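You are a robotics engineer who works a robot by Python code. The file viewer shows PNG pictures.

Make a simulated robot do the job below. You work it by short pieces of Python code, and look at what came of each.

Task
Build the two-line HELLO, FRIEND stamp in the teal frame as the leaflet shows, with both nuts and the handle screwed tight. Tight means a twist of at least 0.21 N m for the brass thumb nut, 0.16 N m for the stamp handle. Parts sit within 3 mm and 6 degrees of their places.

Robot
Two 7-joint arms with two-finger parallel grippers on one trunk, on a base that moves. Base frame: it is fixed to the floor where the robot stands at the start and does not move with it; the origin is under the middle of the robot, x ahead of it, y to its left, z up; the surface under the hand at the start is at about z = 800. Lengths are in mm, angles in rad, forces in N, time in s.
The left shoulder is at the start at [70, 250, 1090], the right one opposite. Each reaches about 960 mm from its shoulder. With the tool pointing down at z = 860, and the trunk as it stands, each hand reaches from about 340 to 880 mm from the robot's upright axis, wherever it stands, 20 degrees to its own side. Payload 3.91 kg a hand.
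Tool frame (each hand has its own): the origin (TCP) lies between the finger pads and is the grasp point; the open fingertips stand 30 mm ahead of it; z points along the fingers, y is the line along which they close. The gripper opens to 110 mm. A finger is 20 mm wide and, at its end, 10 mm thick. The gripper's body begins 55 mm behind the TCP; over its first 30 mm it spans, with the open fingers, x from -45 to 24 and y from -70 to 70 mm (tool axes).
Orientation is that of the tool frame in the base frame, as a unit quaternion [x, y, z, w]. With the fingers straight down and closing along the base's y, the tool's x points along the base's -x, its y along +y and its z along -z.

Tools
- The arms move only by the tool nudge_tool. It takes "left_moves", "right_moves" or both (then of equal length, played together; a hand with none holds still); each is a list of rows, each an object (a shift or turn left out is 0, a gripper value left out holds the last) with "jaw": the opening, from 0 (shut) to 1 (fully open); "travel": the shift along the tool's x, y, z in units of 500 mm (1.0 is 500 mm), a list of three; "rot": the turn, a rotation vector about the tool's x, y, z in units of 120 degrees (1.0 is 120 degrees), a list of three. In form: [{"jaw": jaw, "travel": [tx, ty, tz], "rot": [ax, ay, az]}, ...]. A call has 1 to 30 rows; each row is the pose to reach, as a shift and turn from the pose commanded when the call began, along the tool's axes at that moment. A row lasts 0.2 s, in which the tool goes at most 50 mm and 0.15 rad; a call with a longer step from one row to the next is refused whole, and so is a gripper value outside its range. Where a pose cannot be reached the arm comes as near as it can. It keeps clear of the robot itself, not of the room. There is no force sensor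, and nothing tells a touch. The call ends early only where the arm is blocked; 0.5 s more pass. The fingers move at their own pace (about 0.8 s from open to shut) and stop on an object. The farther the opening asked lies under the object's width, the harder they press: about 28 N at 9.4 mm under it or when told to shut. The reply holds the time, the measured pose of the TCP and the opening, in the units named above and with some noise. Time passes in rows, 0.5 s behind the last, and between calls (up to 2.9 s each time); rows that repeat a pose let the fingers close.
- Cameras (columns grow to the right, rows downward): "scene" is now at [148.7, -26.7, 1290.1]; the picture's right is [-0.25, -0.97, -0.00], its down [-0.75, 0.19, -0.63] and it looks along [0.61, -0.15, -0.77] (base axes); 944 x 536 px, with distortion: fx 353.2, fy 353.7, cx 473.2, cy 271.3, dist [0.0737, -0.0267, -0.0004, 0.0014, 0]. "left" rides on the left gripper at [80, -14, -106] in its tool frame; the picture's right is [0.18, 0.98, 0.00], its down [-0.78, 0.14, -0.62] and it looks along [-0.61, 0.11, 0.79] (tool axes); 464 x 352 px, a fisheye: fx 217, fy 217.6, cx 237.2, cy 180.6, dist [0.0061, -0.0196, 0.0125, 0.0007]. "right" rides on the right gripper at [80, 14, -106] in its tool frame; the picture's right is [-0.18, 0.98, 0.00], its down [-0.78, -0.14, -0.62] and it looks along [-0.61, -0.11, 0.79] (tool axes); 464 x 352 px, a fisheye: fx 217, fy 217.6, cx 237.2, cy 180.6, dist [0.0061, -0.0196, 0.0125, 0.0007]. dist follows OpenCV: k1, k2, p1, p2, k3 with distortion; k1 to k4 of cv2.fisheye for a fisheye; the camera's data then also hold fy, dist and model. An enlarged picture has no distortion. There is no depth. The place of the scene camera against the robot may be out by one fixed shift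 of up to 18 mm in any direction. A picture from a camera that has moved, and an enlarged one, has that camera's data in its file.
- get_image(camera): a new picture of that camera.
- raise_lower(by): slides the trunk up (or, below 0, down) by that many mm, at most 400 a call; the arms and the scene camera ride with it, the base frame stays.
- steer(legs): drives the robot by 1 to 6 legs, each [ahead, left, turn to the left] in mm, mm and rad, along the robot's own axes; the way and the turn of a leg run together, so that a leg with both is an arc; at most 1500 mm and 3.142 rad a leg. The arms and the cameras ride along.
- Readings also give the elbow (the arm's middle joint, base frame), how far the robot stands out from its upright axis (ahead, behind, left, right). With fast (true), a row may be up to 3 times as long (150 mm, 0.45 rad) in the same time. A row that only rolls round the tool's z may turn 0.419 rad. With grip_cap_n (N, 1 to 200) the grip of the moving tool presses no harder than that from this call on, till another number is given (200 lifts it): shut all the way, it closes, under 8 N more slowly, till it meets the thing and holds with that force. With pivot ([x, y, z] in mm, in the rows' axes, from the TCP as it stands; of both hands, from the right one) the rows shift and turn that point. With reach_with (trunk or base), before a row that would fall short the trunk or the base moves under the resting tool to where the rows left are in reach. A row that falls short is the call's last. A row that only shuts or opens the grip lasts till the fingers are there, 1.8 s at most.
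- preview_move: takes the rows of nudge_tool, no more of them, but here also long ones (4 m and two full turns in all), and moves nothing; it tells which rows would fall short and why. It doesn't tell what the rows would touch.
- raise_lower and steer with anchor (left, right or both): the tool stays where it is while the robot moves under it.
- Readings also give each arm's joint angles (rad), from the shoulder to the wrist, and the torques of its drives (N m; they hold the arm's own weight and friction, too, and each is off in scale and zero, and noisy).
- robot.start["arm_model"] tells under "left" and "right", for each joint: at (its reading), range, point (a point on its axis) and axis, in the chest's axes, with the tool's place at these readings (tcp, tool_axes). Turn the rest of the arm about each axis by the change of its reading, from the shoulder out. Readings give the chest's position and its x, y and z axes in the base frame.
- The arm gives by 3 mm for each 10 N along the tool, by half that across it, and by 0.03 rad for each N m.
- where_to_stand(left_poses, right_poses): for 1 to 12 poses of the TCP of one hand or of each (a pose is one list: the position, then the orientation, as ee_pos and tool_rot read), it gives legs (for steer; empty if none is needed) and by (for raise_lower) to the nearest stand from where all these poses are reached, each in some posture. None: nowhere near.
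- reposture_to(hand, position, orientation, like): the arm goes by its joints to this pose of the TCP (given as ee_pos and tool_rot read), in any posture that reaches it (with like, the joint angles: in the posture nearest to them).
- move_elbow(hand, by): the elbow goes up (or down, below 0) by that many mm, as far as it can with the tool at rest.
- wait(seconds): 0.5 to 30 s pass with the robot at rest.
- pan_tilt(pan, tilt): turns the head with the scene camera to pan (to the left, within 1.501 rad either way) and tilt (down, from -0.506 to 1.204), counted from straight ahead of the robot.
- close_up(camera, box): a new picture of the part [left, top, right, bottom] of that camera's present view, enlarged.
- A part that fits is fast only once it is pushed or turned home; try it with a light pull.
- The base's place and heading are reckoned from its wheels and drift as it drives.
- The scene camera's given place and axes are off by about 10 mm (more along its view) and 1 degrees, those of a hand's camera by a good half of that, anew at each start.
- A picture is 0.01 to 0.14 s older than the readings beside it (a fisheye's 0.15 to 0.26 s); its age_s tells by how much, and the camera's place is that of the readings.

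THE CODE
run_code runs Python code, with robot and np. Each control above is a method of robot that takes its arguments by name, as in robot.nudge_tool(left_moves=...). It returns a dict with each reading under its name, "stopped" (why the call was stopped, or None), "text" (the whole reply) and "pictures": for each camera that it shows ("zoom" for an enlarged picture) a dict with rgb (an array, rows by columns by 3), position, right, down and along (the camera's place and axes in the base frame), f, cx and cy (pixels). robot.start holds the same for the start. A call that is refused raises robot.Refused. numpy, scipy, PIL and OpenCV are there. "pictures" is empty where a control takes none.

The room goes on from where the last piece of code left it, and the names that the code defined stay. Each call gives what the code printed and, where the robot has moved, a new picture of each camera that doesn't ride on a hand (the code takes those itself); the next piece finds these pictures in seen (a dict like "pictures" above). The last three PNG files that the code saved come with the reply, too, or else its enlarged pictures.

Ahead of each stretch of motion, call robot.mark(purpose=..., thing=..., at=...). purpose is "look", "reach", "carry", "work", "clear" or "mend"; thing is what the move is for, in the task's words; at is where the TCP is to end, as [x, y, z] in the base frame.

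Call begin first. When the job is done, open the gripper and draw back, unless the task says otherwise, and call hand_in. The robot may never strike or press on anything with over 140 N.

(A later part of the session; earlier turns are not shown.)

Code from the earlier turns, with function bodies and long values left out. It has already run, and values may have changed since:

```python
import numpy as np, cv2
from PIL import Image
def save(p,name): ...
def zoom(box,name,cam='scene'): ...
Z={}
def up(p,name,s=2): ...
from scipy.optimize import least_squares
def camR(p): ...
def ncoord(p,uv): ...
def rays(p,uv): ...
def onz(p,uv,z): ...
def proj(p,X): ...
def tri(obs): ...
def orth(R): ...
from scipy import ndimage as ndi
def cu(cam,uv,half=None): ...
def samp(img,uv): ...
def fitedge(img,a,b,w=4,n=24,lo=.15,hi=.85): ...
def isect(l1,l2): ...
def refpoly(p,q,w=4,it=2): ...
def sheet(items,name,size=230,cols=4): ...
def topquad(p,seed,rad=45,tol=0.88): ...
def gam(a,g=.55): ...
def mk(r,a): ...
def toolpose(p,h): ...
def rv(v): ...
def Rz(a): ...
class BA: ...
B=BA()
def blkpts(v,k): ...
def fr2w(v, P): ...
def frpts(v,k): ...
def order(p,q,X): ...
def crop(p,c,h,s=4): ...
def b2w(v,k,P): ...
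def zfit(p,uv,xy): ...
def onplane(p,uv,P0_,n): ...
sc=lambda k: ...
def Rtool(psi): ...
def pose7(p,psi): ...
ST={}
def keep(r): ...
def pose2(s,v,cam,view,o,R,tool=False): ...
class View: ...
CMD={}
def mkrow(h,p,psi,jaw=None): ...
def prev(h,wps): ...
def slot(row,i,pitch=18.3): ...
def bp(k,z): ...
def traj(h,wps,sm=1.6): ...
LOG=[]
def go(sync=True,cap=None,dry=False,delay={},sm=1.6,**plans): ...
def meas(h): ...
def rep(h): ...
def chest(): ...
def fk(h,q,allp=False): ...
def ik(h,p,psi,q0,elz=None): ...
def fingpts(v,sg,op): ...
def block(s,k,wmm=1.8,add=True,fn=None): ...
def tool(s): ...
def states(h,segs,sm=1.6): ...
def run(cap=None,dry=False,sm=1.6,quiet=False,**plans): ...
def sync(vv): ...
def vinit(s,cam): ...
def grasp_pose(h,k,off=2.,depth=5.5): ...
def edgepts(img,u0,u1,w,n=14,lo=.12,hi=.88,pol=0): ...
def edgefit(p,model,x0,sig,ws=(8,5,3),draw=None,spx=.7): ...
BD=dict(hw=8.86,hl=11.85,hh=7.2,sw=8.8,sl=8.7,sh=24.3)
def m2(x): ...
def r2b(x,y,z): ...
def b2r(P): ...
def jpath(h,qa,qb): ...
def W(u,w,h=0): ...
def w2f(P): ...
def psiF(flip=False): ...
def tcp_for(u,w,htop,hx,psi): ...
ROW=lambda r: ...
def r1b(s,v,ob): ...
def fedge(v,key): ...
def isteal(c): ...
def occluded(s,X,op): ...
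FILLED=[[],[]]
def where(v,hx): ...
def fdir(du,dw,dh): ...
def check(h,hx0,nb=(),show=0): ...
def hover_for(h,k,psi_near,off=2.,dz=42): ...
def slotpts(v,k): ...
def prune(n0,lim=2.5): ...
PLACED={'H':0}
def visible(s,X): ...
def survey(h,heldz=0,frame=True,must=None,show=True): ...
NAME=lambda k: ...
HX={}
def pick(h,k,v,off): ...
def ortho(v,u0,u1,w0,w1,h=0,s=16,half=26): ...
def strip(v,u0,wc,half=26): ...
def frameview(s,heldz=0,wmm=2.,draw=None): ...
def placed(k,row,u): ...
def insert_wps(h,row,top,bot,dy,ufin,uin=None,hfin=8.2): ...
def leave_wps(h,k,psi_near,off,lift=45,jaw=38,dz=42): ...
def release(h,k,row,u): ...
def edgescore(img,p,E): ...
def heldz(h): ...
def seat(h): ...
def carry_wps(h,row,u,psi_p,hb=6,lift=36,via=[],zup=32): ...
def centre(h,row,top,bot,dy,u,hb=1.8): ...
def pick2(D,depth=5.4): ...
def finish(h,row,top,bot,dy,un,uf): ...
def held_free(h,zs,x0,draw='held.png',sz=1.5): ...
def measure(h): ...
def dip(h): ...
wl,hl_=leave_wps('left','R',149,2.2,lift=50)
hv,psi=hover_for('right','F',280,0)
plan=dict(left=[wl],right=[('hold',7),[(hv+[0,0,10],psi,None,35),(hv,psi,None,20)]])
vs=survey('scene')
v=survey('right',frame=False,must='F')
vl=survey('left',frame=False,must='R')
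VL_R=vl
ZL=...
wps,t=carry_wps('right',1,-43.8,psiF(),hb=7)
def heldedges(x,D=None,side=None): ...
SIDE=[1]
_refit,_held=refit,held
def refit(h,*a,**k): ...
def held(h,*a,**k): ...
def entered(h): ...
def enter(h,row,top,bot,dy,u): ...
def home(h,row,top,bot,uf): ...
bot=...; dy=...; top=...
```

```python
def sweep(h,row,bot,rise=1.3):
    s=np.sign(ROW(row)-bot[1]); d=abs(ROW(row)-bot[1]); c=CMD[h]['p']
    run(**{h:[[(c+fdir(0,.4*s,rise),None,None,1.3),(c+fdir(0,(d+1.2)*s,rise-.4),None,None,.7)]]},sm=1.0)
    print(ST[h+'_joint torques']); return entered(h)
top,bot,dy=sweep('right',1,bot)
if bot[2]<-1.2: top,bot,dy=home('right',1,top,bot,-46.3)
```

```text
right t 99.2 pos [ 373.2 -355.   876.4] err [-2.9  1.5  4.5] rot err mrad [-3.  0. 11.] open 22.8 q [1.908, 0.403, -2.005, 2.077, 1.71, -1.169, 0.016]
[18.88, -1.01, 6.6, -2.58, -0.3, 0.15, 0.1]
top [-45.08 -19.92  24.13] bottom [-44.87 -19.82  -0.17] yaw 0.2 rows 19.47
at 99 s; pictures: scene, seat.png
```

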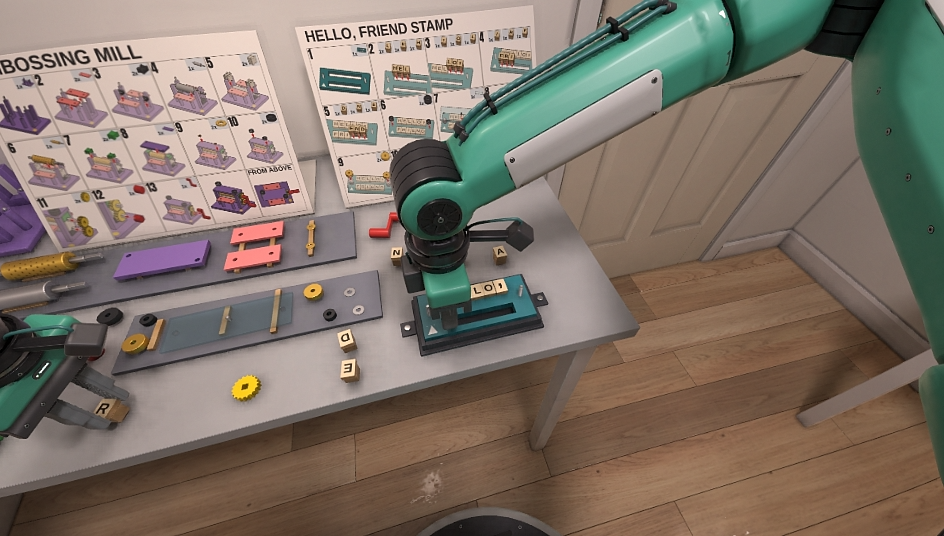

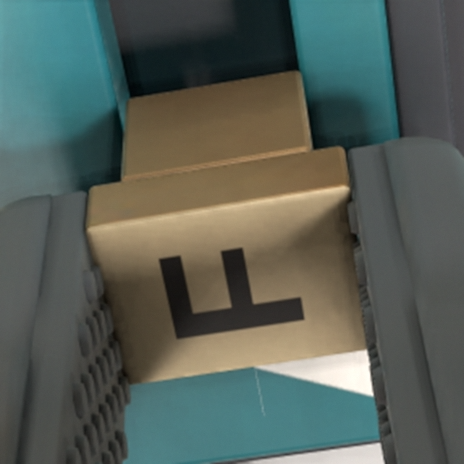

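```python
c=CMD['right']['p']
run(right=[[(c+fdir(0,.3,1.8),None,None,1.2),(c+fdir(0,.8,1.8),None,None,.6),(c+fdir(0,.5,0),None,None,1.2)]],sm=1.0); print(ST['right_joint torques']); top,bot,dy=entered('right')
if bot[2]<-1.2: top,bot,dy=home('right',1,top,bot,-46.3)
```

```text
right t 100.5 pos [ 374.2 -355.7  872.1] err [-2.4  0.9  0.2] rot err mrad [-3.  0.  8.] open 22.8 q [1.902, 0.401, -2.009, 2.075, 1.703, -1.166, 0.017]
[21.68, -0.18, 8.59, -3.44, -0.36, -0.06, -0.01]
top [-44.94 -18.85  21.8 ] bottom [-44.67 -18.68  -2.5 ] yaw 0.12 rows 19.47
right t 101.4 pos [ 376.5 -354.4  857.6] err [-0.5  0.4 -0.2] rot err mrad [-3. -2. 11.] open 22.8 q [1.88, 0.391, -2.023, 2.072, 1.672, -1.152, 0.031]
odd shape pL2 1.41
odd shape pC 1.84
drop ['rpO']
top [-45.55 -18.63   8.64] bottom [-45.43 -18.46 -15.66] yaw 0.62 rows 19.47
at 101 s; pictures: scene, seat.png
```

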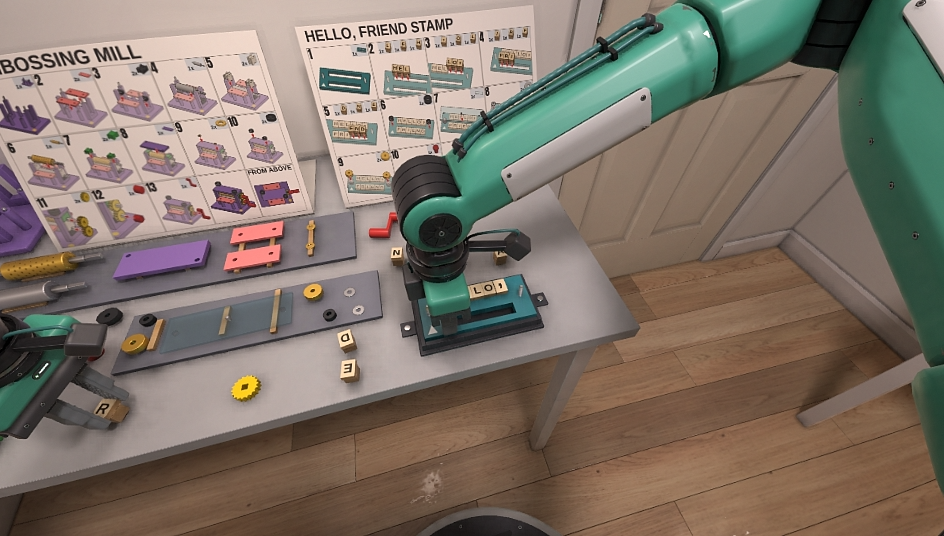

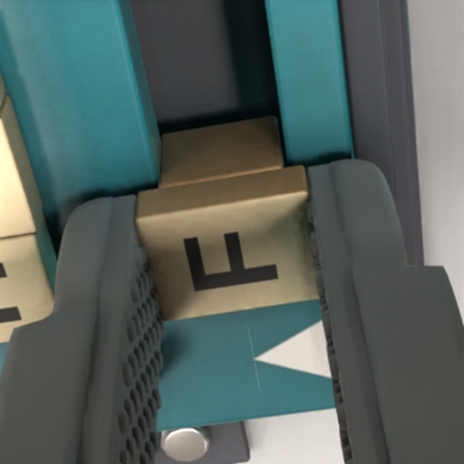

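```python
B.add('fthk',[12.3],1.5)
def fedge2(v,key,low):
    E,nr=fedge(v,key)
    return (E-[0,0,v['fthk'][0]] if low else E),nr
def frameview(s,heldz=0,wmm=1.6,draw=None):
    s.heldz=heldz; op=ST.get(s.cam+'_opening',0); pics=[]; c=s.c(); n=0; cf=w2f(c['position'])
    for key in[(r,sd) for r in(0,1) for sd in'tblr']:
        E,nr=fedge(B.v,key); ts=np.linspace(.04,.96,30) if key[1] in'tb' else np.linspace(.2,.8,6); got={}
        wall=-((cf-E[0])@nr)/cf[2]*12.3; low=0<wall<3.0
        if low: E,nr=fedge2(B.v,key,True)
        for t in ts:
            Pf=E[0]+t*(E[1]-E[0]); X=W(*Pf)
            ry=c['position']+np.linspace(.7,1,60)[:,None]*(X-c['position']); rf=w2f(ry)
            if any(FILLED[r] and ((rf[:,0]>-58)&(rf[:,0]<max(FILLED[r])+11.5)&(abs(rf[:,1]-ROW(r))<14.5)&(rf[:,2]<9)).any() for r in(0,1)): continue
            if low and ((abs(rf[:,0])>54)&(rf[:,2]<0)).any() and key[1] in'tb': continue
            if low and key[1] in 'lr': continue
            if occluded(s,X,op): continue
            u=proj(c,X)
            if s.cam!='scene' and not(6<u[0]<458 and 6<u[1]<346 and np.hypot(u[0]-237,u[1]-180)<215): continue
            j=None
            for i,p in enumerate(pics):
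                uu=proj(p['c'],X); Hh,Ww=p['rgb'].shape[:2]
                if 30<uu[0]<Ww-30 and 30<uu[1]<Hh-30: j=i;break
            if j is None:
                p=cu(s.cam,u,None if s.cam=='scene' else 40); p['c']=s.c(p); p['img']=ndi.gaussian_filter(p['rgb'].astype(float),(.7,.7,0)); p['pts']=[]; pics.append(p); j=len(pics)-1
                uu=proj(p['c'],X)
                if not(12<uu[0]<p['rgb'].shape[1]-12 and 12<uu[1]<p['rgb'].shape[0]-12): pics.pop(); continue
            p=pics[j]; ss=np.linspace(wmm+.4,-wmm-.4,81); d=(E[1]-E[0])/np.linalg.norm(E[1]-E[0])
            U=[proj(p['c'],fr2w(B.v,Pf+ss[:,None]*nr+k*d)) for k in(-.6,-.3,0,.3,.6)]; val=sum(samp(p['img'],x) for x in U)/5
            if not isteal(val[:6].mean(0)): continue
            g=ndi.gaussian_filter1d(-np.gradient(val[:,1]+val[:,2]-1.6*val[:,0]),1.5); k=g.argmax()
            if low:
                pk=[i for i in range(3,78) if g[i]>=g[i-1] and g[i]>g[i+1] and g[i]>.45*g.max()]
                if not pk: continue
                k=pk[-1]
            if g[k]<1.0 or k<3 or k>77: continue
            ww=np.clip(g-.6*g[k],0,None)*(abs(np.arange(81)-k)<=4); uv=(U[2]*ww[:,None]).sum(0)/ww.sum()
            got.setdefault(j,[]).append(uv); p['pts'].append(uv)
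        for j,uv in got.items():
            B.see(s.cam,s.id,pics[j],uv,lambda v,key=key,low=low:fr2w(v,fedge2(v,key,low)[0]),(1.2 if low else .8) if s.cam!='scene' else .6,'%d%s'%key); B.obs[-1]['line']=True; n+=1
    return n
def freeze():
    "fix what is well known and forget old observations, to keep the fit quick"
    for k in list(B.v):
        if k in B.sd and not(k[0]=='v'): B.pr[k]=(B.v[k].copy(),np.maximum(B.sd[k]*.35,.01))
        if k[0]=='v' : B.fixed.add(k)
    B.obs=[]
B.solve(False); B.show(['cam_left','cam_right','blk','fdim','frame']); freeze()
c=CMD['right']['p']+fdir(-.6,-.5,-.3)
HX['left'],p=held('left',24.24,-4.35,None,search=1)
wl,t=carry_wps('left',1,-28.3+4.5,psiF(),hb=7)
plan=dict(right=[[(c,None,None,2)],('jaw',30),[(c+[0,0,45],None,None,30),(r2b(610,-370,905),203,38,47)]],left=[('hold',7),wl])
run(dry=True,**plan)
robot.mark(purpose='carry',thing='letter R',at=list(t-[0,0,23]))
run(**plan); FILLED[1].append(-46.2); placed('F',1,-46.2)
n0=len(B.obs); top,bot,dy=measure('left'); print(' '.join('%s:%.1f'%(o['tag'],np.sqrt((B.r1(B.v,o)**2).sum(1).mean())) for o in B.obs[n0:]),B.v['fthk'])
```

```text
cam_left [  1.855   0.196  -2.7    -8.872 -11.695  -3.702] +- [0.162 0.196 0.293 1.026 0.83  0.656]
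cam_right [-4.515 -2.497  1.74   3.064 -7.67  -4.781] +- [0.123 0.139 0.268 0.601 0.604 0.558]
blk [ 17.764  23.711 826.436] +- [0.015 0.018 0.27 ]
fdim [167.575  76.813 110.377  18.715  38.941] +- [0.336 0.314 0.091 0.021 0.041]
frame [ 381.335 -403.794  826.856  -14.156] +- [0.119 0.138 0.271 0.033]
held [-4.35 -0.14 24.19 17.87  5.97  3.57  8.99  8.98] [0.0, 0.1, -0.1, -0.0, 0.1, 0.0, -0.0]
22 rows every row is in reach
right t 107.0 pos [ 451.2 -705.6  903. ] err [-0.3  2.8 -2. ] rot err mrad [2. 3. 7.] open 37.8 q [1.932, 0.963, -2.059, 1.669, 1.759, -1.367, -1.587]
left t 107.0 pos [ 371.1 -380.2  881.7] err [ 4.  -0.  -0.6] rot err mrad [ 3.  2. -0.] open 23.1 q [1.487, 0.169, -1.536, 1.852, -1.644, 1.613, 0.108]
drop ['lI', 'lpO', 'lpC']
left survey lpL1:0.8 lpL2:1.5 lines 34 corr [-0.1 -1.5  1.6 -2.1 -1.2  2.8]
held [-4.31  0.13 24.14 32.13  9.53  8.39] [-0.5, 0.8, 0.2, 0.1, 0.2, 0.2, -0.1]
top [-23.32 -17.72  30.44] bottom [-23.01 -16.94   6.15] yaw -0.02 rows 19.47
1t:0.1 1t:0.2 1b:0.1 1r:0.3 lpL1:0.8 lpL2:1.5 [12.139]
at 107 s; pictures: scene, held.png
```

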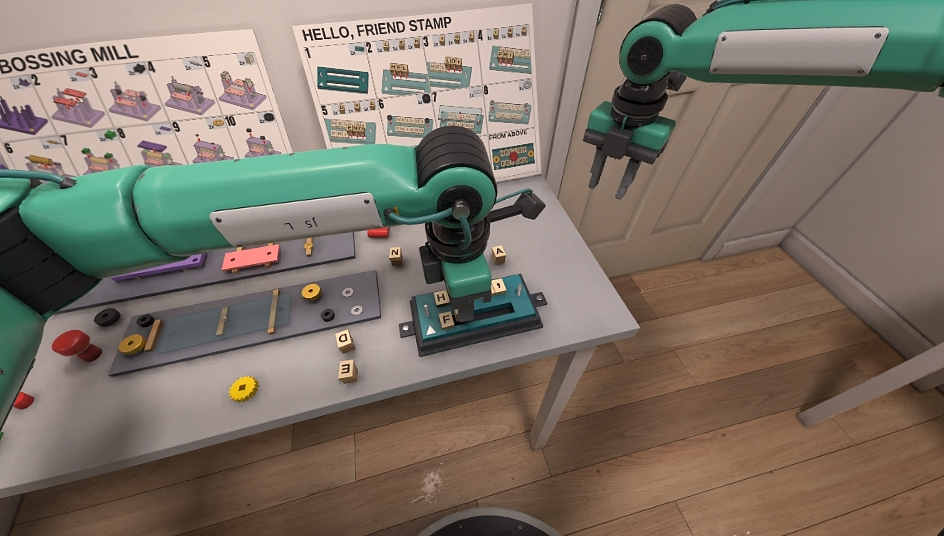

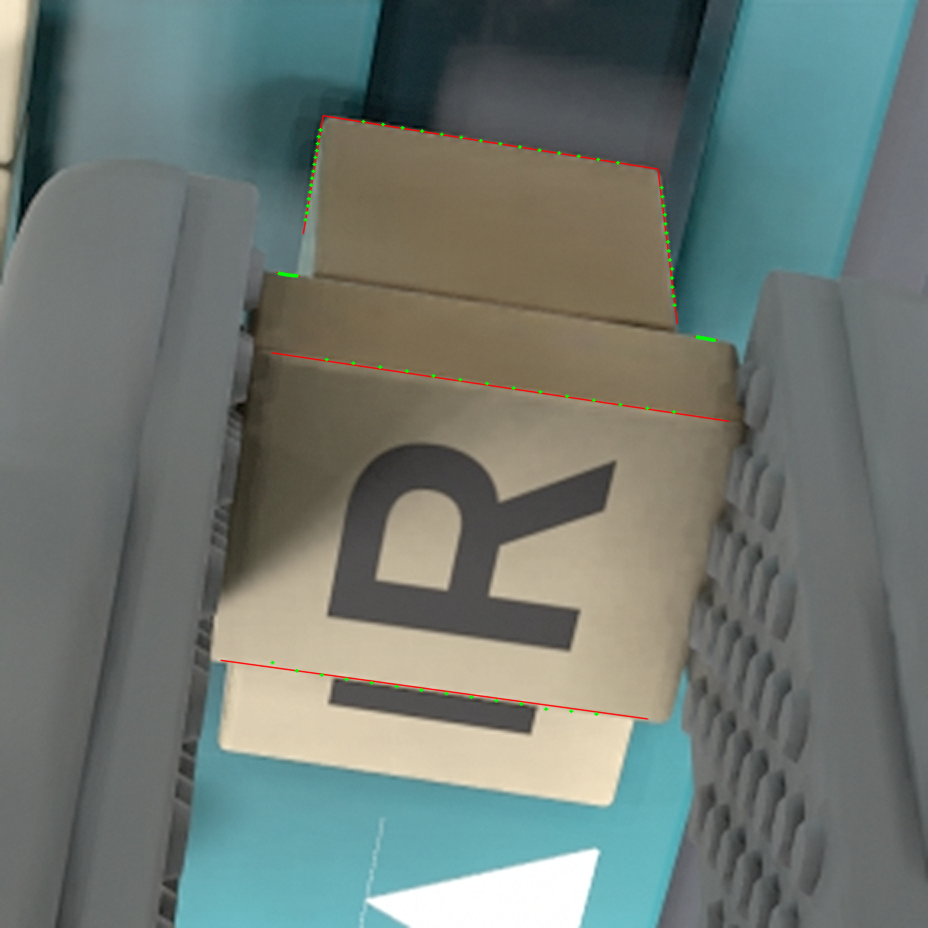

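```python
def align(h,row,top,bot,dy,u,ulo,uhi,tries=3):
    last=0
    for i in range(tries):
        e=ROW(row)-bot[1]
        if i and abs(e)<.3 and ulo<bot[0]<uhi: return top,bot,dy,True
        extra=.5*np.sign(e) if last*e<0 and abs(e)>.3 else 0
        du=u-bot[0] if(i==0 or not ulo<bot[0]<uhi) else 0
        c=CMD[h]['p']; run(**{h:[[(c+fdir(du,e+extra,min(0,1.9-bot[2]) if bot[2]>2.6 else 0),CMD[h]['psi']-(dy if abs(dy)>.3 else 0),None,3)]]},sm=1.0,quiet=True)
        last=e; top,bot,dy=measure(h)
    return top,bot,dy,abs(ROW(row)-bot[1])<.3 and ulo<bot[0]<uhi
def dipin(h,row,top,bot):
    c=CMD[h]['p']; run(**{h:[[(c+fdir(0,ROW(row)-bot[1],-2.8-bot[2]),None,None,3)]]},sm=1.0,quiet=True)
    print('torque change',(np.array(ST[h+'_joint torques'])-LOG[-2][h+'_joint torques']).round(1)); return entered(h)
top,bot,dy,ok=align('left',1,top,bot,dy,-24.5,-27,-20)
if ok:
    top,bot,dy=dipin('left',1,top,bot)
    if bot[2]<-1.2: top,bot,dy=home('left',1,top,bot,-28.4)
```

```text
left survey lI:0.7 lpL1:1.6 lpL2:1.4 lpO:1.5 lpC:1.9 lines 41 corr [-1.1  1.   1.4 -2.  -2.2  1. ]
held [-4.23  0.11 24.09 31.99  7.51 11.39] [0.0, 0.9, -0.2, -0.1, 0.1, 0.1, 0.0]
top [-25.75 -20.06  27.09] bottom [-25.5  -19.32   2.8 ] yaw -0.39 rows 19.47
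torque change [-2.9 -1.5 -3.2  0.3  0.2 -0.4 -0. ]
odd shape I 1.6
odd shape pO 1.74
drop ['lpL1']
top [-25.43 -20.73  24.39] bottom [-25.31 -19.94   0.1 ] yaw -0.34 rows 19.47
at 109 s; pictures: scene, held.png, seat.png
```

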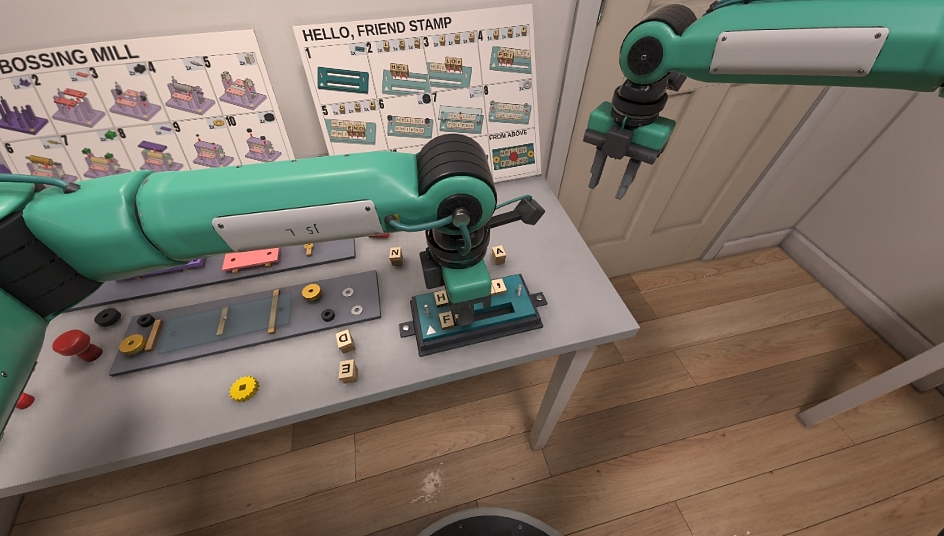

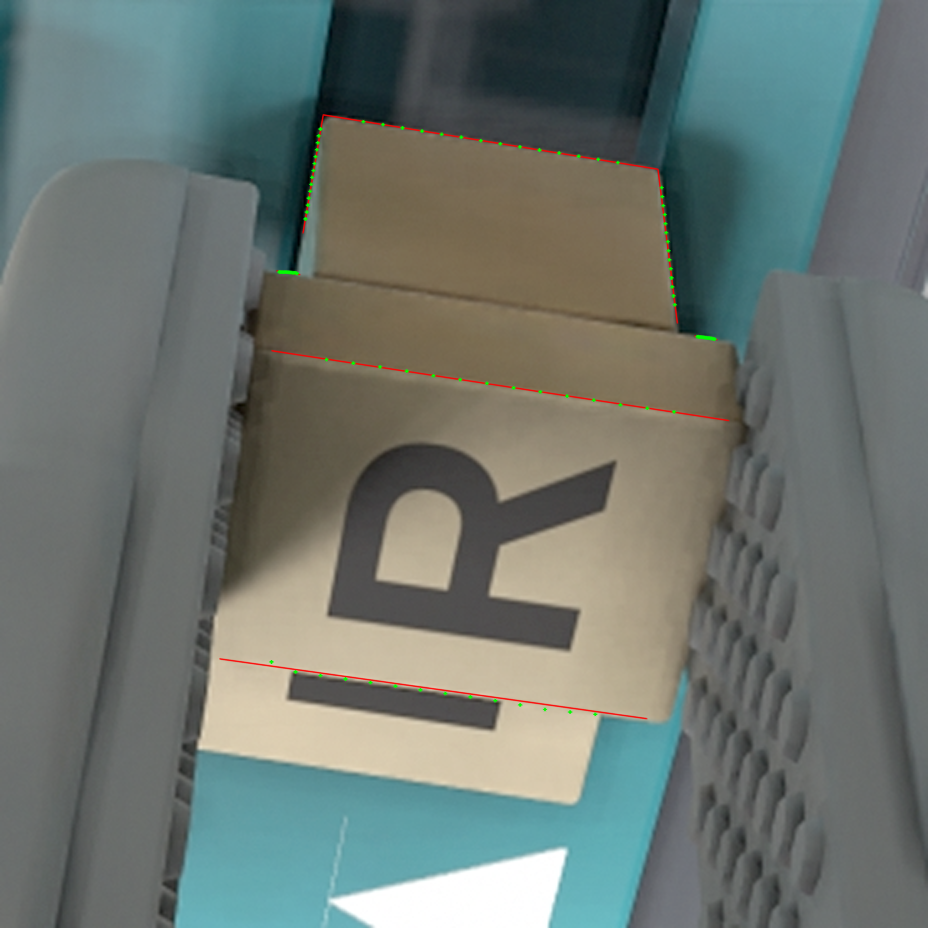

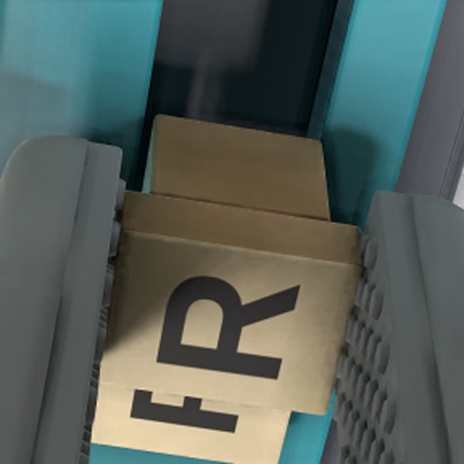

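```python
def sweep(h,row,bot,rise=2.4):
    s=np.sign(ROW(row)-bot[1]); d=abs(ROW(row)-bot[1]); c=CMD[h]['p']
    run(**{h:[[(c+fdir(0,.6*s,rise),None,None,2),(c+fdir(0,(d+1.7)*s,rise-.4),None,None,.7),(c+fdir(0,(d+1.4)*s,0),None,None,1.5)]]},sm=1.0,quiet=True)
    print(ST[h+'_joint torques']); return entered(h)
top,bot,dy=sweep('left',1,bot)
if bot[2]<-1.2: top,bot,dy=home('left',1,top,bot,-28.4)
```

```text
[14.31, -1.37, 4.31, -1.58, -0.11, -0.03, 0.35]
top [-25.57 -20.4   24.34] bottom [-25.34 -19.77   0.05] yaw -0.4 rows 19.47
at 110 s; pictures: scene, seat.png
```

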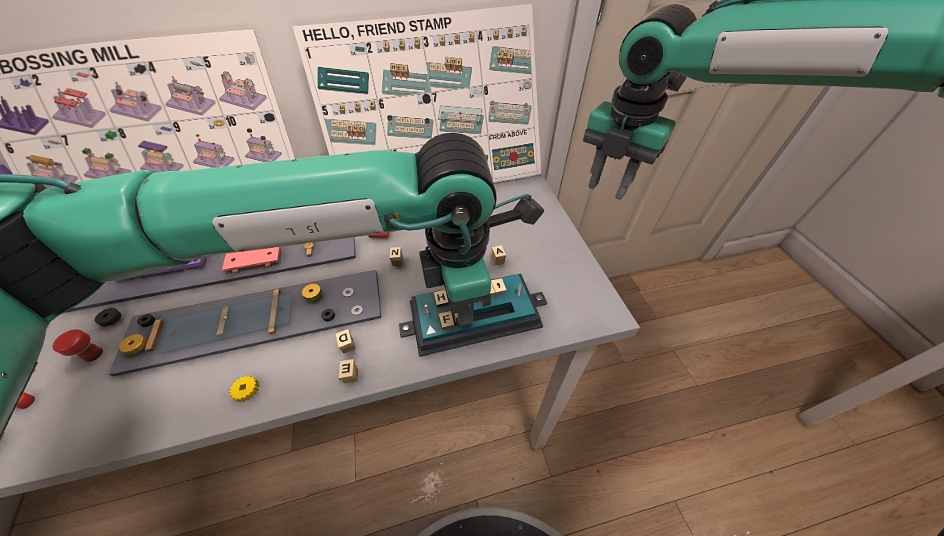

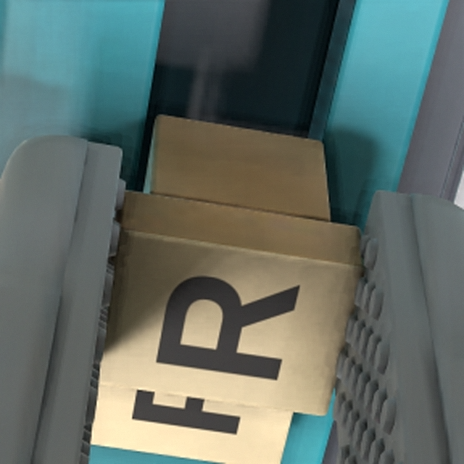

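```python
c=CMD['left']['p']
run(left=[[(c+fdir(0,.7,2.4),None,None,2),(c+fdir(0,1.2,2.0),None,None,.6),(c+fdir(0,1.0,0),None,None,1.5)]],sm=1.0); print(ST['left_joint torques']); top,bot,dy=entered('left')
if bot[2]<-1.2: top,bot,dy=home('left',1,top,bot,-28.4)
```

```text
left t 111.3 pos [ 368.8 -378.7  871.8] err [ 1.1  0.1 -0.7] rot err mrad [ 3.  5. -0.] open 23.1 q [1.475, 0.173, -1.548, 1.855, -1.66, 1.602, 0.11]
[16.51, -1.35, 7.43, -1.4, -0.27, 0.07, 0.3]
drop ['lpO']
top [-25.01 -19.47  22.12] bottom [-24.83 -18.77  -2.17] yaw -0.38 rows 19.47
left t 112.5 pos [ 370.  -374.6  858.4] err [1.4 0.4 0.3] rot err mrad [ 0.  3. -0.] open 23.1 q [1.457, 0.183, -1.566, 1.862, -1.684, 1.587, 0.106]
drop ['lpO']
top [-27.68 -19.43   7.21] bottom [-27.44 -18.67 -17.08] yaw -0.35 rows 19.48
at 113 s; pictures: scene, seat.png
```

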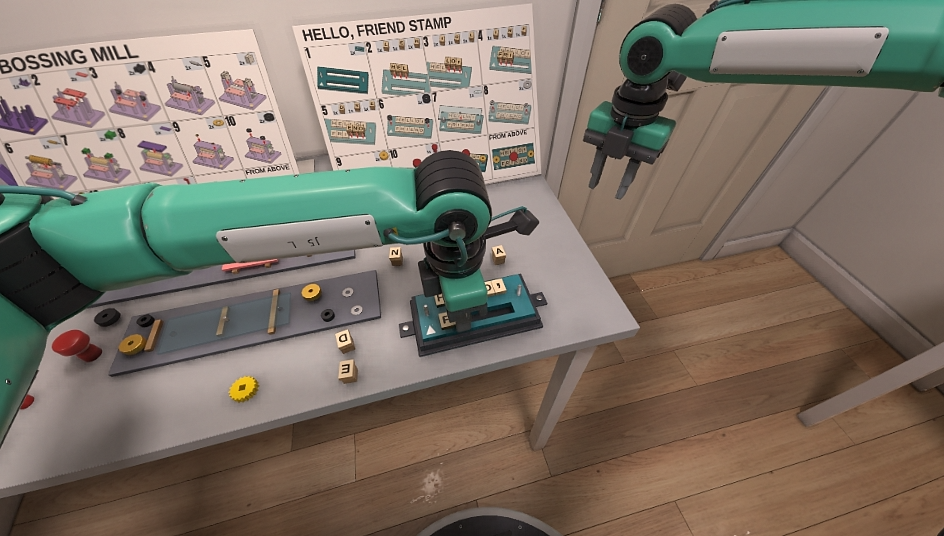

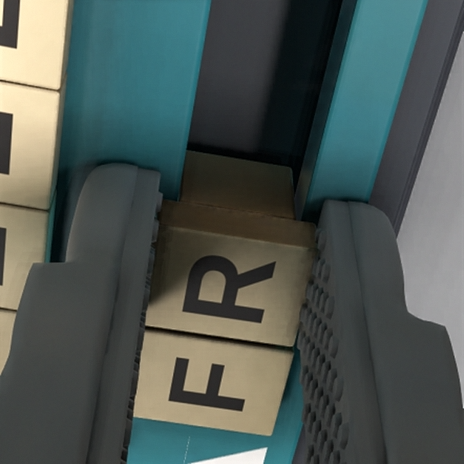

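```python
def circ(c,r,a): a=np.asarray(a); return np.c_[c[0]+r*np.cos(a),c[1]+r*np.sin(a),np.full(a.shape,c[2])]
def curvefit(items,x0,sig,ws=(8,5,3),draw=None,spx=.7):
    """items: list of (picture, model(x)->list of Nx3 polylines); edges are searched along the image normal"""
    imgs=[ndi.gaussian_filter((p['rgb'].astype(float)/255)**.6*255,(.8,.8,0)) for p,m in items]; x=np.array(x0,float); x0=x.copy(); sig=np.array(sig,float)
    for w in ws:
        D=[]
        for (p,m),img in zip(items,imgs):
            d=[]
            for P in m(x):
                u=proj(p,P); t=np.gradient(u,axis=0); t/=np.linalg.norm(t,axis=1,keepdims=True); nr=np.c_[-t[:,1],t[:,0]]; s=np.arange(-w,w+.01,.25)
                v=sum(samp(img,u[:,None]+s[None,:,None]*nr[:,None]+k*t[:,None]) for k in(-1.5,0,1.5))/3
                g=ndi.gaussian_filter1d(np.linalg.norm(np.gradient(v,axis=1),axis=2),2,axis=1); k=(g*np.exp(-.5*(s/w/.9)**2)).argmax(1); gm=g[np.arange(len(k)),k]
                ww=np.clip(g-.5*gm[:,None],0,None)*(abs(np.arange(len(s))-k[:,None])<=7); off=(ww*s).sum(1)/np.maximum(ww.sum(1),1e-9)
                d.append((u+nr*off[:,None],nr,np.clip(gm/1.0,0,1)))
            D.append(d)
        def f(x):
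            r=np.concatenate([((proj(p,P)-pt)*nr).sum(1)*wt/spx for (p,m),d in zip(items,D) for P,(pt,nr,wt) in zip(m(x),d)])
            return np.r_[np.sign(r)*np.sqrt(np.log1p(r**2))*.7,(x-x0)/sig]
        s_=least_squares(f,x,x_scale=sig); x=s_.x
    res=[[round(float(np.median(abs(((proj(p,P)-pt)*nr).sum(1)))),1) for P,(pt,nr,wt) in zip(m(x),d)] for (p,m),d in zip(items,D)]
    ims=[]
    for (p,m),d in zip(items,D):
        U=np.vstack([proj(p,P) for P in m(x)]); c=(U.max(0)+U.min(0))/2; hh=np.ptp(U,axis=0).max()*.75; S_=draw or 300; k=S_/2/hh
        M=np.array([[k,0,S_/2-k*c[0]],[0,k,S_/2-k*c[1]]]); im=cv2.warpAffine(gam(p['rgb'],.65),M,(S_,S_),flags=cv2.INTER_CUBIC)
        for a in U*k+M[:,2]: cv2.circle(im,tuple((a*16).astype(int)),16,(255,0,0),-1,cv2.LINE_AA,4)
        ims.append(im)
    return x,res,ims
A360=np.linspace(0,2*np.pi,41)[:-1]
def near_arc(p,c,half=70,n=16):
    a=np.arctan2(p['position'][1]-c[1],p['position'][0]-c[0]); return a+np.radians(np.linspace(-half,half,n))
def ringmodel(p,poly=False):
    # x: cx,cy,ztop,R,r,height
    return lambda x:[circ(x[:3],x[3],A360),circ(x[:3],x[4],A360),circ([x[0],x[1],x[2]-x[5]],x[3],near_arc(p,x))]
vs=survey('scene',show=False)
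s0=lambda k:B.cal(Z[k],'scene','v_s0')
def grid(ims,name,cols=3):
    ims=list(ims)
    while len(ims)%cols: ims.append(ims[0]*0)
    Image.fromarray(np.vstack([np.hstack(ims[i:i+cols]) for i in range(0,len(ims),cols)])).save(name)
def sz(X): return vs.c(cu('scene',proj(vs.c(),np.array(X,float))))
RP={}; IM=[]
for k,x0,ps in(('sp2',[601,27,814.5,8,3.3,8],[s0('s_plateL'),ZL['sp2']]),('sp1',[482.5,-205,814.5,8,3.3,8],[s0('s_nut1')])):
    ps=ps+[sz(x0[:3])]
    if k=='sp2': x0[:3]=tri([(ps[0],(186,176)),(ps[1],proj(ps[1],onz(VL_R.c(),(113.5,145),814.5)))])[0]
    else: x0[:2]=onz(ps[0],(429,329),814.5)[:2]
    x,res,ims=curvefit([(p,ringmodel(p)) for p in ps],x0,[2,2,2,1,1,1]); print(k,x,res); RP[k]=x; IM+=ims
grid(IM,'ring.png')
```

```text
odd shape I 1.91
odd shape pH 1.54
odd shape pL2 1.73
drop ['spE1']
sp2 [601.829  27.809 817.432   8.794   3.478   8.099] [[0.9, 0.9, 1.0], [0.4, 0.2, 0.1], [0.4, 0.8, 0.5]]
sp1 [ 482.31  -205.325  815.362    8.845    3.548    8.34 ] [[0.2, 0.2, 0.0], [0.2, 0.2, 0.1]]
at 113 s; pictures: ring.png
```

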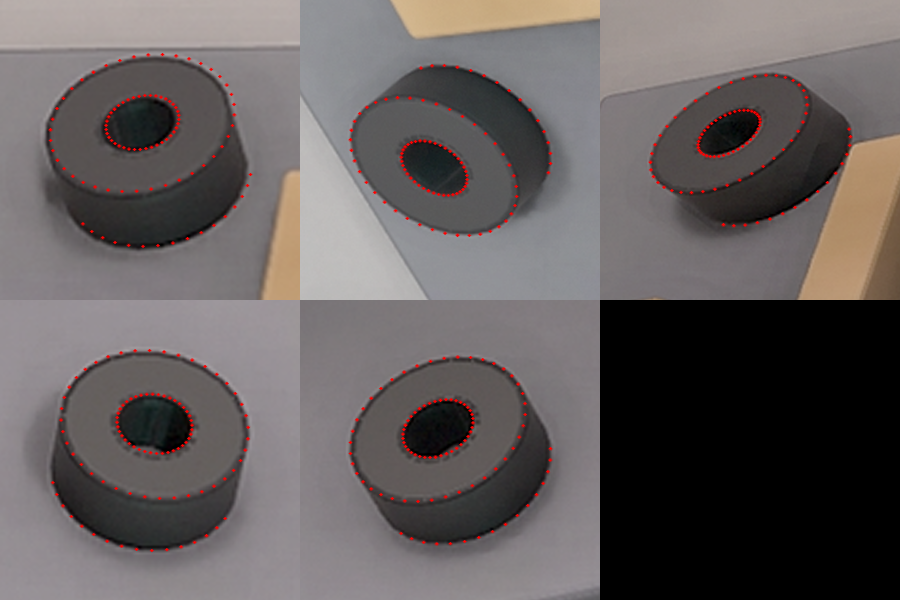

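```python
p=s0('s_plateL'); stick=onz(p,[(238,194),(265,194),(241,334),(211,334)],813); print('stick rel. to spacer2 (robot axes)\n',(stick-RP['sp2'][:3])@Rz(-.246))
print('nut2 rel',(onz(p,(153,283),819)-RP['sp2'][:3])@Rz(-.246),'stick rel nut2\n',(stick-onz(p,(153,283),819))@Rz(-.246))
c=CMD['left']['p']; hs=np.array([*RP['sp2'][:2],815.4-6+30+40])
hv,psi=hover_for('right','I',203,2.2)
plan=dict(left=[('jaw',30),[(c+[0,0,48],None,None,30),(hs+[0,0,25],166,32,47),(hs,166,32,25)]],right=[('hold',8),[(hv+[0,0,10],psi,None,35),(hv,psi,None,20)]])
run(dry=True,**plan)
robot.mark(purpose='reach',thing='letter I (left hand: spacer)',at=list(hv-[0,0,42]))
run(**plan); FILLED[1].append(-28.); placed('R',1,-28.)
vs=survey('scene'); v=survey('right',frame=False,must='I'); B.show(['p_F','p_R']); vl=View('left'); up(vl.p,'hl.png')
save(vs.zoom(np.array([W(-70,30,0),W(70,-20,0)]),1.1),'z.png')
```

```text
stick rel. to spacer2 (robot axes)
 [[ -3.155 -13.854  -4.432]
 [ -3.314 -21.505  -4.432]
 [-52.883 -21.55   -4.432]
 [-52.729 -13.491  -4.432]]
nut2 rel [-39.741   2.84    1.568] stick rel nut2
 [[ 36.587 -16.694  -6.   ]
 [ 36.428 -24.345  -6.   ]
 [-13.141 -24.39   -6.   ]
 [-12.987 -16.331  -6.   ]]
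18 rows every row is in reach
left t 117.6 pos [603.8  28.4 878.5] err [ 2.   0.6 -0.9] rot err mrad [3. 2. 1.] open 31.9 q [1.473, 1.087, -1.494, 1.768, -1.62, 1.571, -0.892]
right t 117.6 pos [ 491.9 -429.9  890. ] err [-2.6  1.  -3. ] rot err mrad [1. 2. 1.] open 37.8 q [1.862, 0.463, -1.979, 1.724, 1.796, -1.265, -1.049]
scene survey sI:0.4 sE2:0.2 sN:0.2 sD:0.2 sA:0.3 spH:0.6 spE1:0.6 spL1:0.7 spL2:0.3 spO:0.5 spC:1.2 spF:0.3 spR:0.3 lines 44 corr [ 0.9  0.3  0.3 -0.3  1.2  0.9]
right survey rI:0.9 rA:0.4 rpL2:0.7 rpO:2.3 rpC:1.3 lines 0 corr [-0.2  0.6 -0.4 -0.1 -0.6 -0.8]
p_F [-46.474 -19.664   7.989  -0.019] +- [0.087 0.116 0.118 0.3  ]
p_R [-28.565 -19.385   8.009   0.149] +- [0.118 0.142 0.118 0.424]
at 118 s; pictures: scene, hl.png, z.png
```

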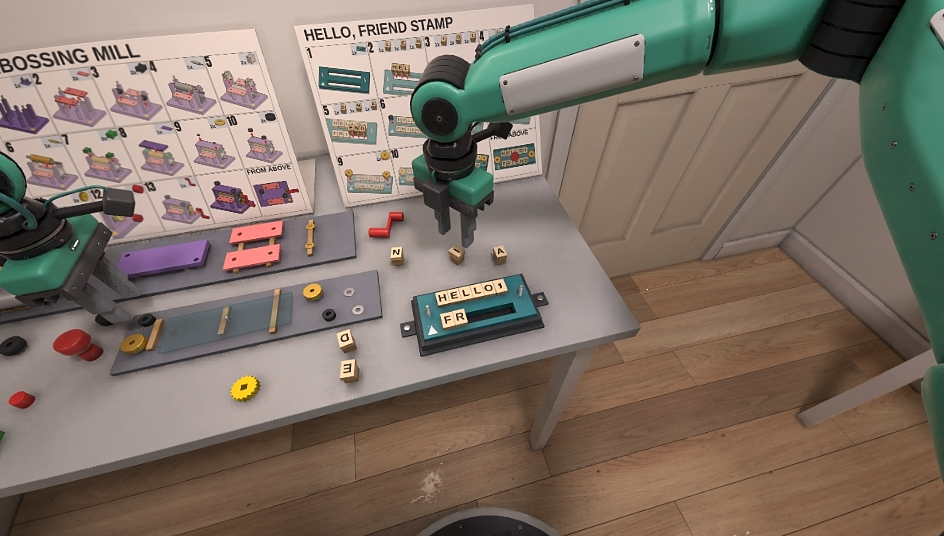

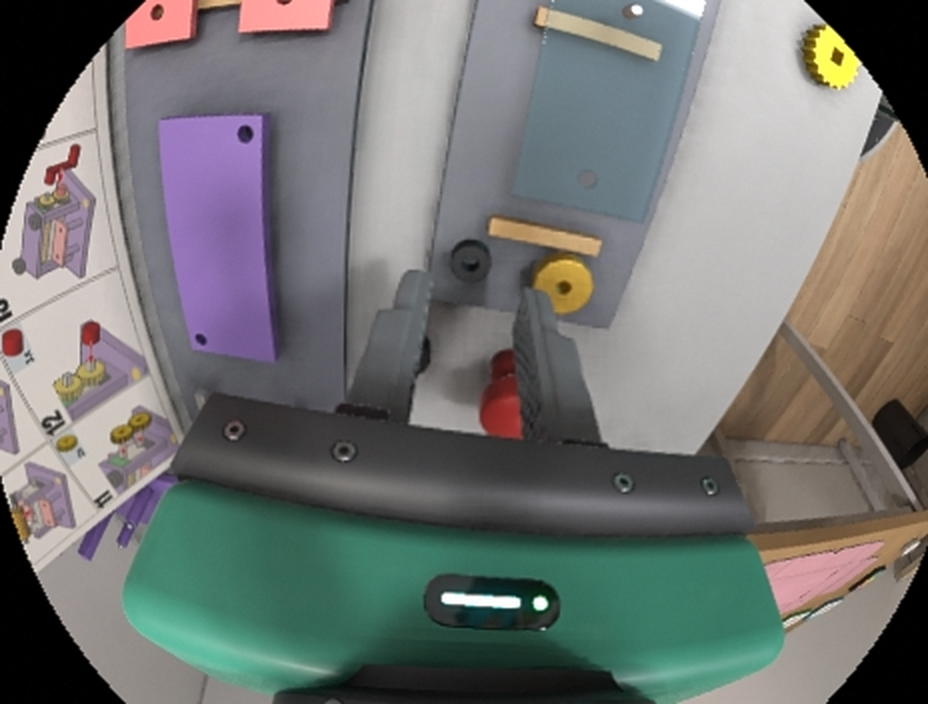

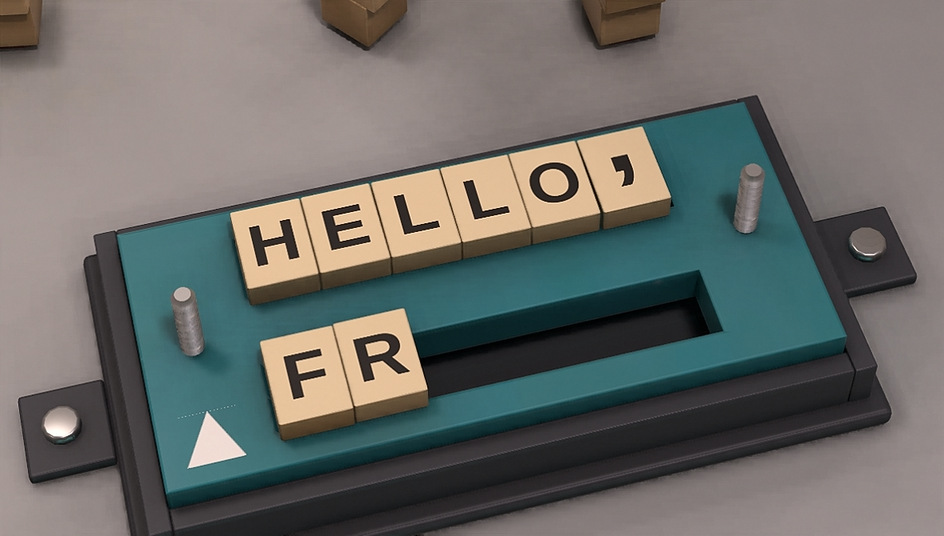

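```python
def loosen():
    B.solve(False); freeze()
    for k in PLACED: B.pr['p_'+k]=(B.v['p_'+k].copy(),np.array([.25,.15,.05,.3]))
loosen(); vs=survey('scene'); B.show(['p_'+k for k in PLACED]); v=survey('right',frame=False,must='I')
def aim(row): return ROW(row)+(.15 if row==1 else 0)
def align(h,row,top,bot,dy,u,ulo,uhi,tries=3):
    last=0
    for i in range(tries+1):
        e=aim(row)-bot[1]
        if (i or bot[2]<3) and abs(e)<.3 and ulo<bot[0]<uhi: return top,bot,dy,True
        if i==tries: break
        extra=.6*np.sign(e) if last*e<0 and abs(e)>.3 else 0
        du=u-bot[0] if not ulo+.5<bot[0]<uhi-.5 else 0
        c=CMD[h]['p']; run(**{h:[[(c+fdir(du,e+extra,min(0,1.6-bot[2]) if bot[2]>2.4 else 0),CMD[h]['psi']-(dy if abs(dy)>.3 else 0),None,3)]]},sm=1.0,quiet=True)
        last=e; top,bot,dy=measure(h)
    return top,bot,dy,False
def dipin(h,row,top,bot):
    c=CMD[h]['p']; run(**{h:[[(c+fdir(0,(aim(row)-bot[1])*.6,-2.8-bot[2]),None,None,3)]]},sm=1.0,quiet=True)
    print('torque change',(np.array(ST[h+'_joint torques'])-LOG[-2][h+'_joint torques']).round(1)); return entered(h)
def place(h,k,row,un):
    global top,bot,dy
    HX[h][5]=np.clip(HX[h][5],-5,5)
    wps,t=carry_wps(h,row,un+18+4.5,psiF(),hb=6.5)
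    robot.mark(purpose='carry',thing=NAME(k),at=list(t-[0,0,23]))
    run(**{h:[wps]}); top,bot,dy=measure(h)
    top,bot,dy,ok=align(h,row,top,bot,dy,un+22,un+19.5,un+26)
    if not ok: return False
    top,bot,dy=dipin(h,row,top,bot)
    if bot[2]>-1.2: return False
    top,bot,dy=home(h,row,top,bot,un+18); return True
pick2({'right':('I',v,2.4)})
print(place('right','I',1,-28.5))
```

```text
scene survey sI:0.3 sE2:0.2 sN:0.2 sD:0.2 sA:0.3 spH:0.4 spE1:0.4 spL1:0.7 spL2:0.7 spO:0.2 spC:0.6 spF:0.2 spR:0.2 lines 44 corr [ 0.8  0.2  0.3 -0.1  1.1  1. ]
p_H [-46.202  19.656   7.805   0.21 ] +- [0.112 0.106 0.049 0.253]
p_E1 [-28.071  19.495   7.865   0.035] +- [0.112 0.105 0.049 0.252]
p_L1 [-10.175  19.538   7.943  -0.097] +- [0.121 0.11  0.049 0.259]
p_L2 [ 7.984 19.414  8.085 -0.31 ] +- [0.119 0.108 0.049 0.258]
p_O [25.859 19.388  7.934 -0.24 ] +- [0.115 0.105 0.049 0.252]
p_C [43.938 19.216  7.994  0.137] +- [0.123 0.11  0.049 0.258]
p_F [-46.449 -19.746   7.984   0.055] +- [0.109 0.1   0.049 0.245]
p_R [-28.321 -19.412   8.008   0.207] +- [0.11  0.1   0.049 0.245]
right survey rI:0.9 rA:0.5 rpL2:0.5 rpO:1.3 rpC:0.3 lines 0 corr [-0.2  0.6 -0.5 -0.5 -0.4 -1. ]
sync right [-1.19  1.07 -2.52] 0.1 tilt [-2.4 -0.7]
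right t 119.3 pos [ 494.  -431.5  852.7] err [-0.6 -0.4  1.6] rot err mrad [-4. -2.  1.] open 22.7 q [1.812, 0.45, -2.014, 1.719, 1.738, -1.211, -1.031]
held [ -1.7    0.03  25.71 -13.33  -3.28   3.18   8.94   8.91] [0.2, 0.0, -0.1, -0.1, 0.0, 0.0, 0.0]
right t 121.7 pos [ 362.5 -396.5  884.8] err [-1.1 -1.5  1.6] rot err mrad [-1.  4.  3.] open 22.7 q [1.97, 0.506, -2.056, 2.138, 1.73, -1.155, -0.059]
right survey rA:0.4 rpL2:0.6 rpO:1.6 rpC:0.3 lines 34 corr [-0.4 -0.4  1.9  0.1  0.8 -0.9]
held [-1.77  0.2  25.72 -6.45 -3.74  2.51] [-0.3, -0.2, 0.3, 0.2, 0.0, -0.1, -0.0]
top [ -5.25 -20.23  34.37] bottom [ -5.29 -20.48  10.07] yaw 0.03 rows 19.48
drop ['rpL2', 'rpC']
right survey rA:0.4 rpO:1.8 lines 34 corr [ 0.1 -1.3 -1.   0.3  0.6  0.4]
held [ -1.74  -0.06  25.73 -16.87  -4.08  -0.1 ] [-0.0, 0.1, 0.0, 0.0, 0.0, 0.0, -0.0]
top [ -5.02 -19.06  24.49] bottom [ -5.07 -19.55   0.2 ] yaw 0.29 rows 19.48
torque change [ 0.   0.1  0.3 -0.3  0.  -0.  -0. ]
top [ -5.05 -19.06  21.8 ] bottom [ -5.05 -19.54  -2.49] yaw 0.33 rows 19.48
right t 124.9 pos [ 364.5 -390.6  860.7] err [-1.8 -1.   3.1] rot err mrad [-1.  2.  2.] open 22.7 q [1.923, 0.48, -2.075, 2.124, 1.674, -1.131, -0.031]
drop ['rA', 'rpL2', 'rpO', 'rpC']
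top [-11.2  -19.16   5.57] bottom [-11.22 -19.64 -18.72] yaw 0.15 rows 19.48
True
at 125 s; pictures: scene, held_right.png, held.png, seat.png
```

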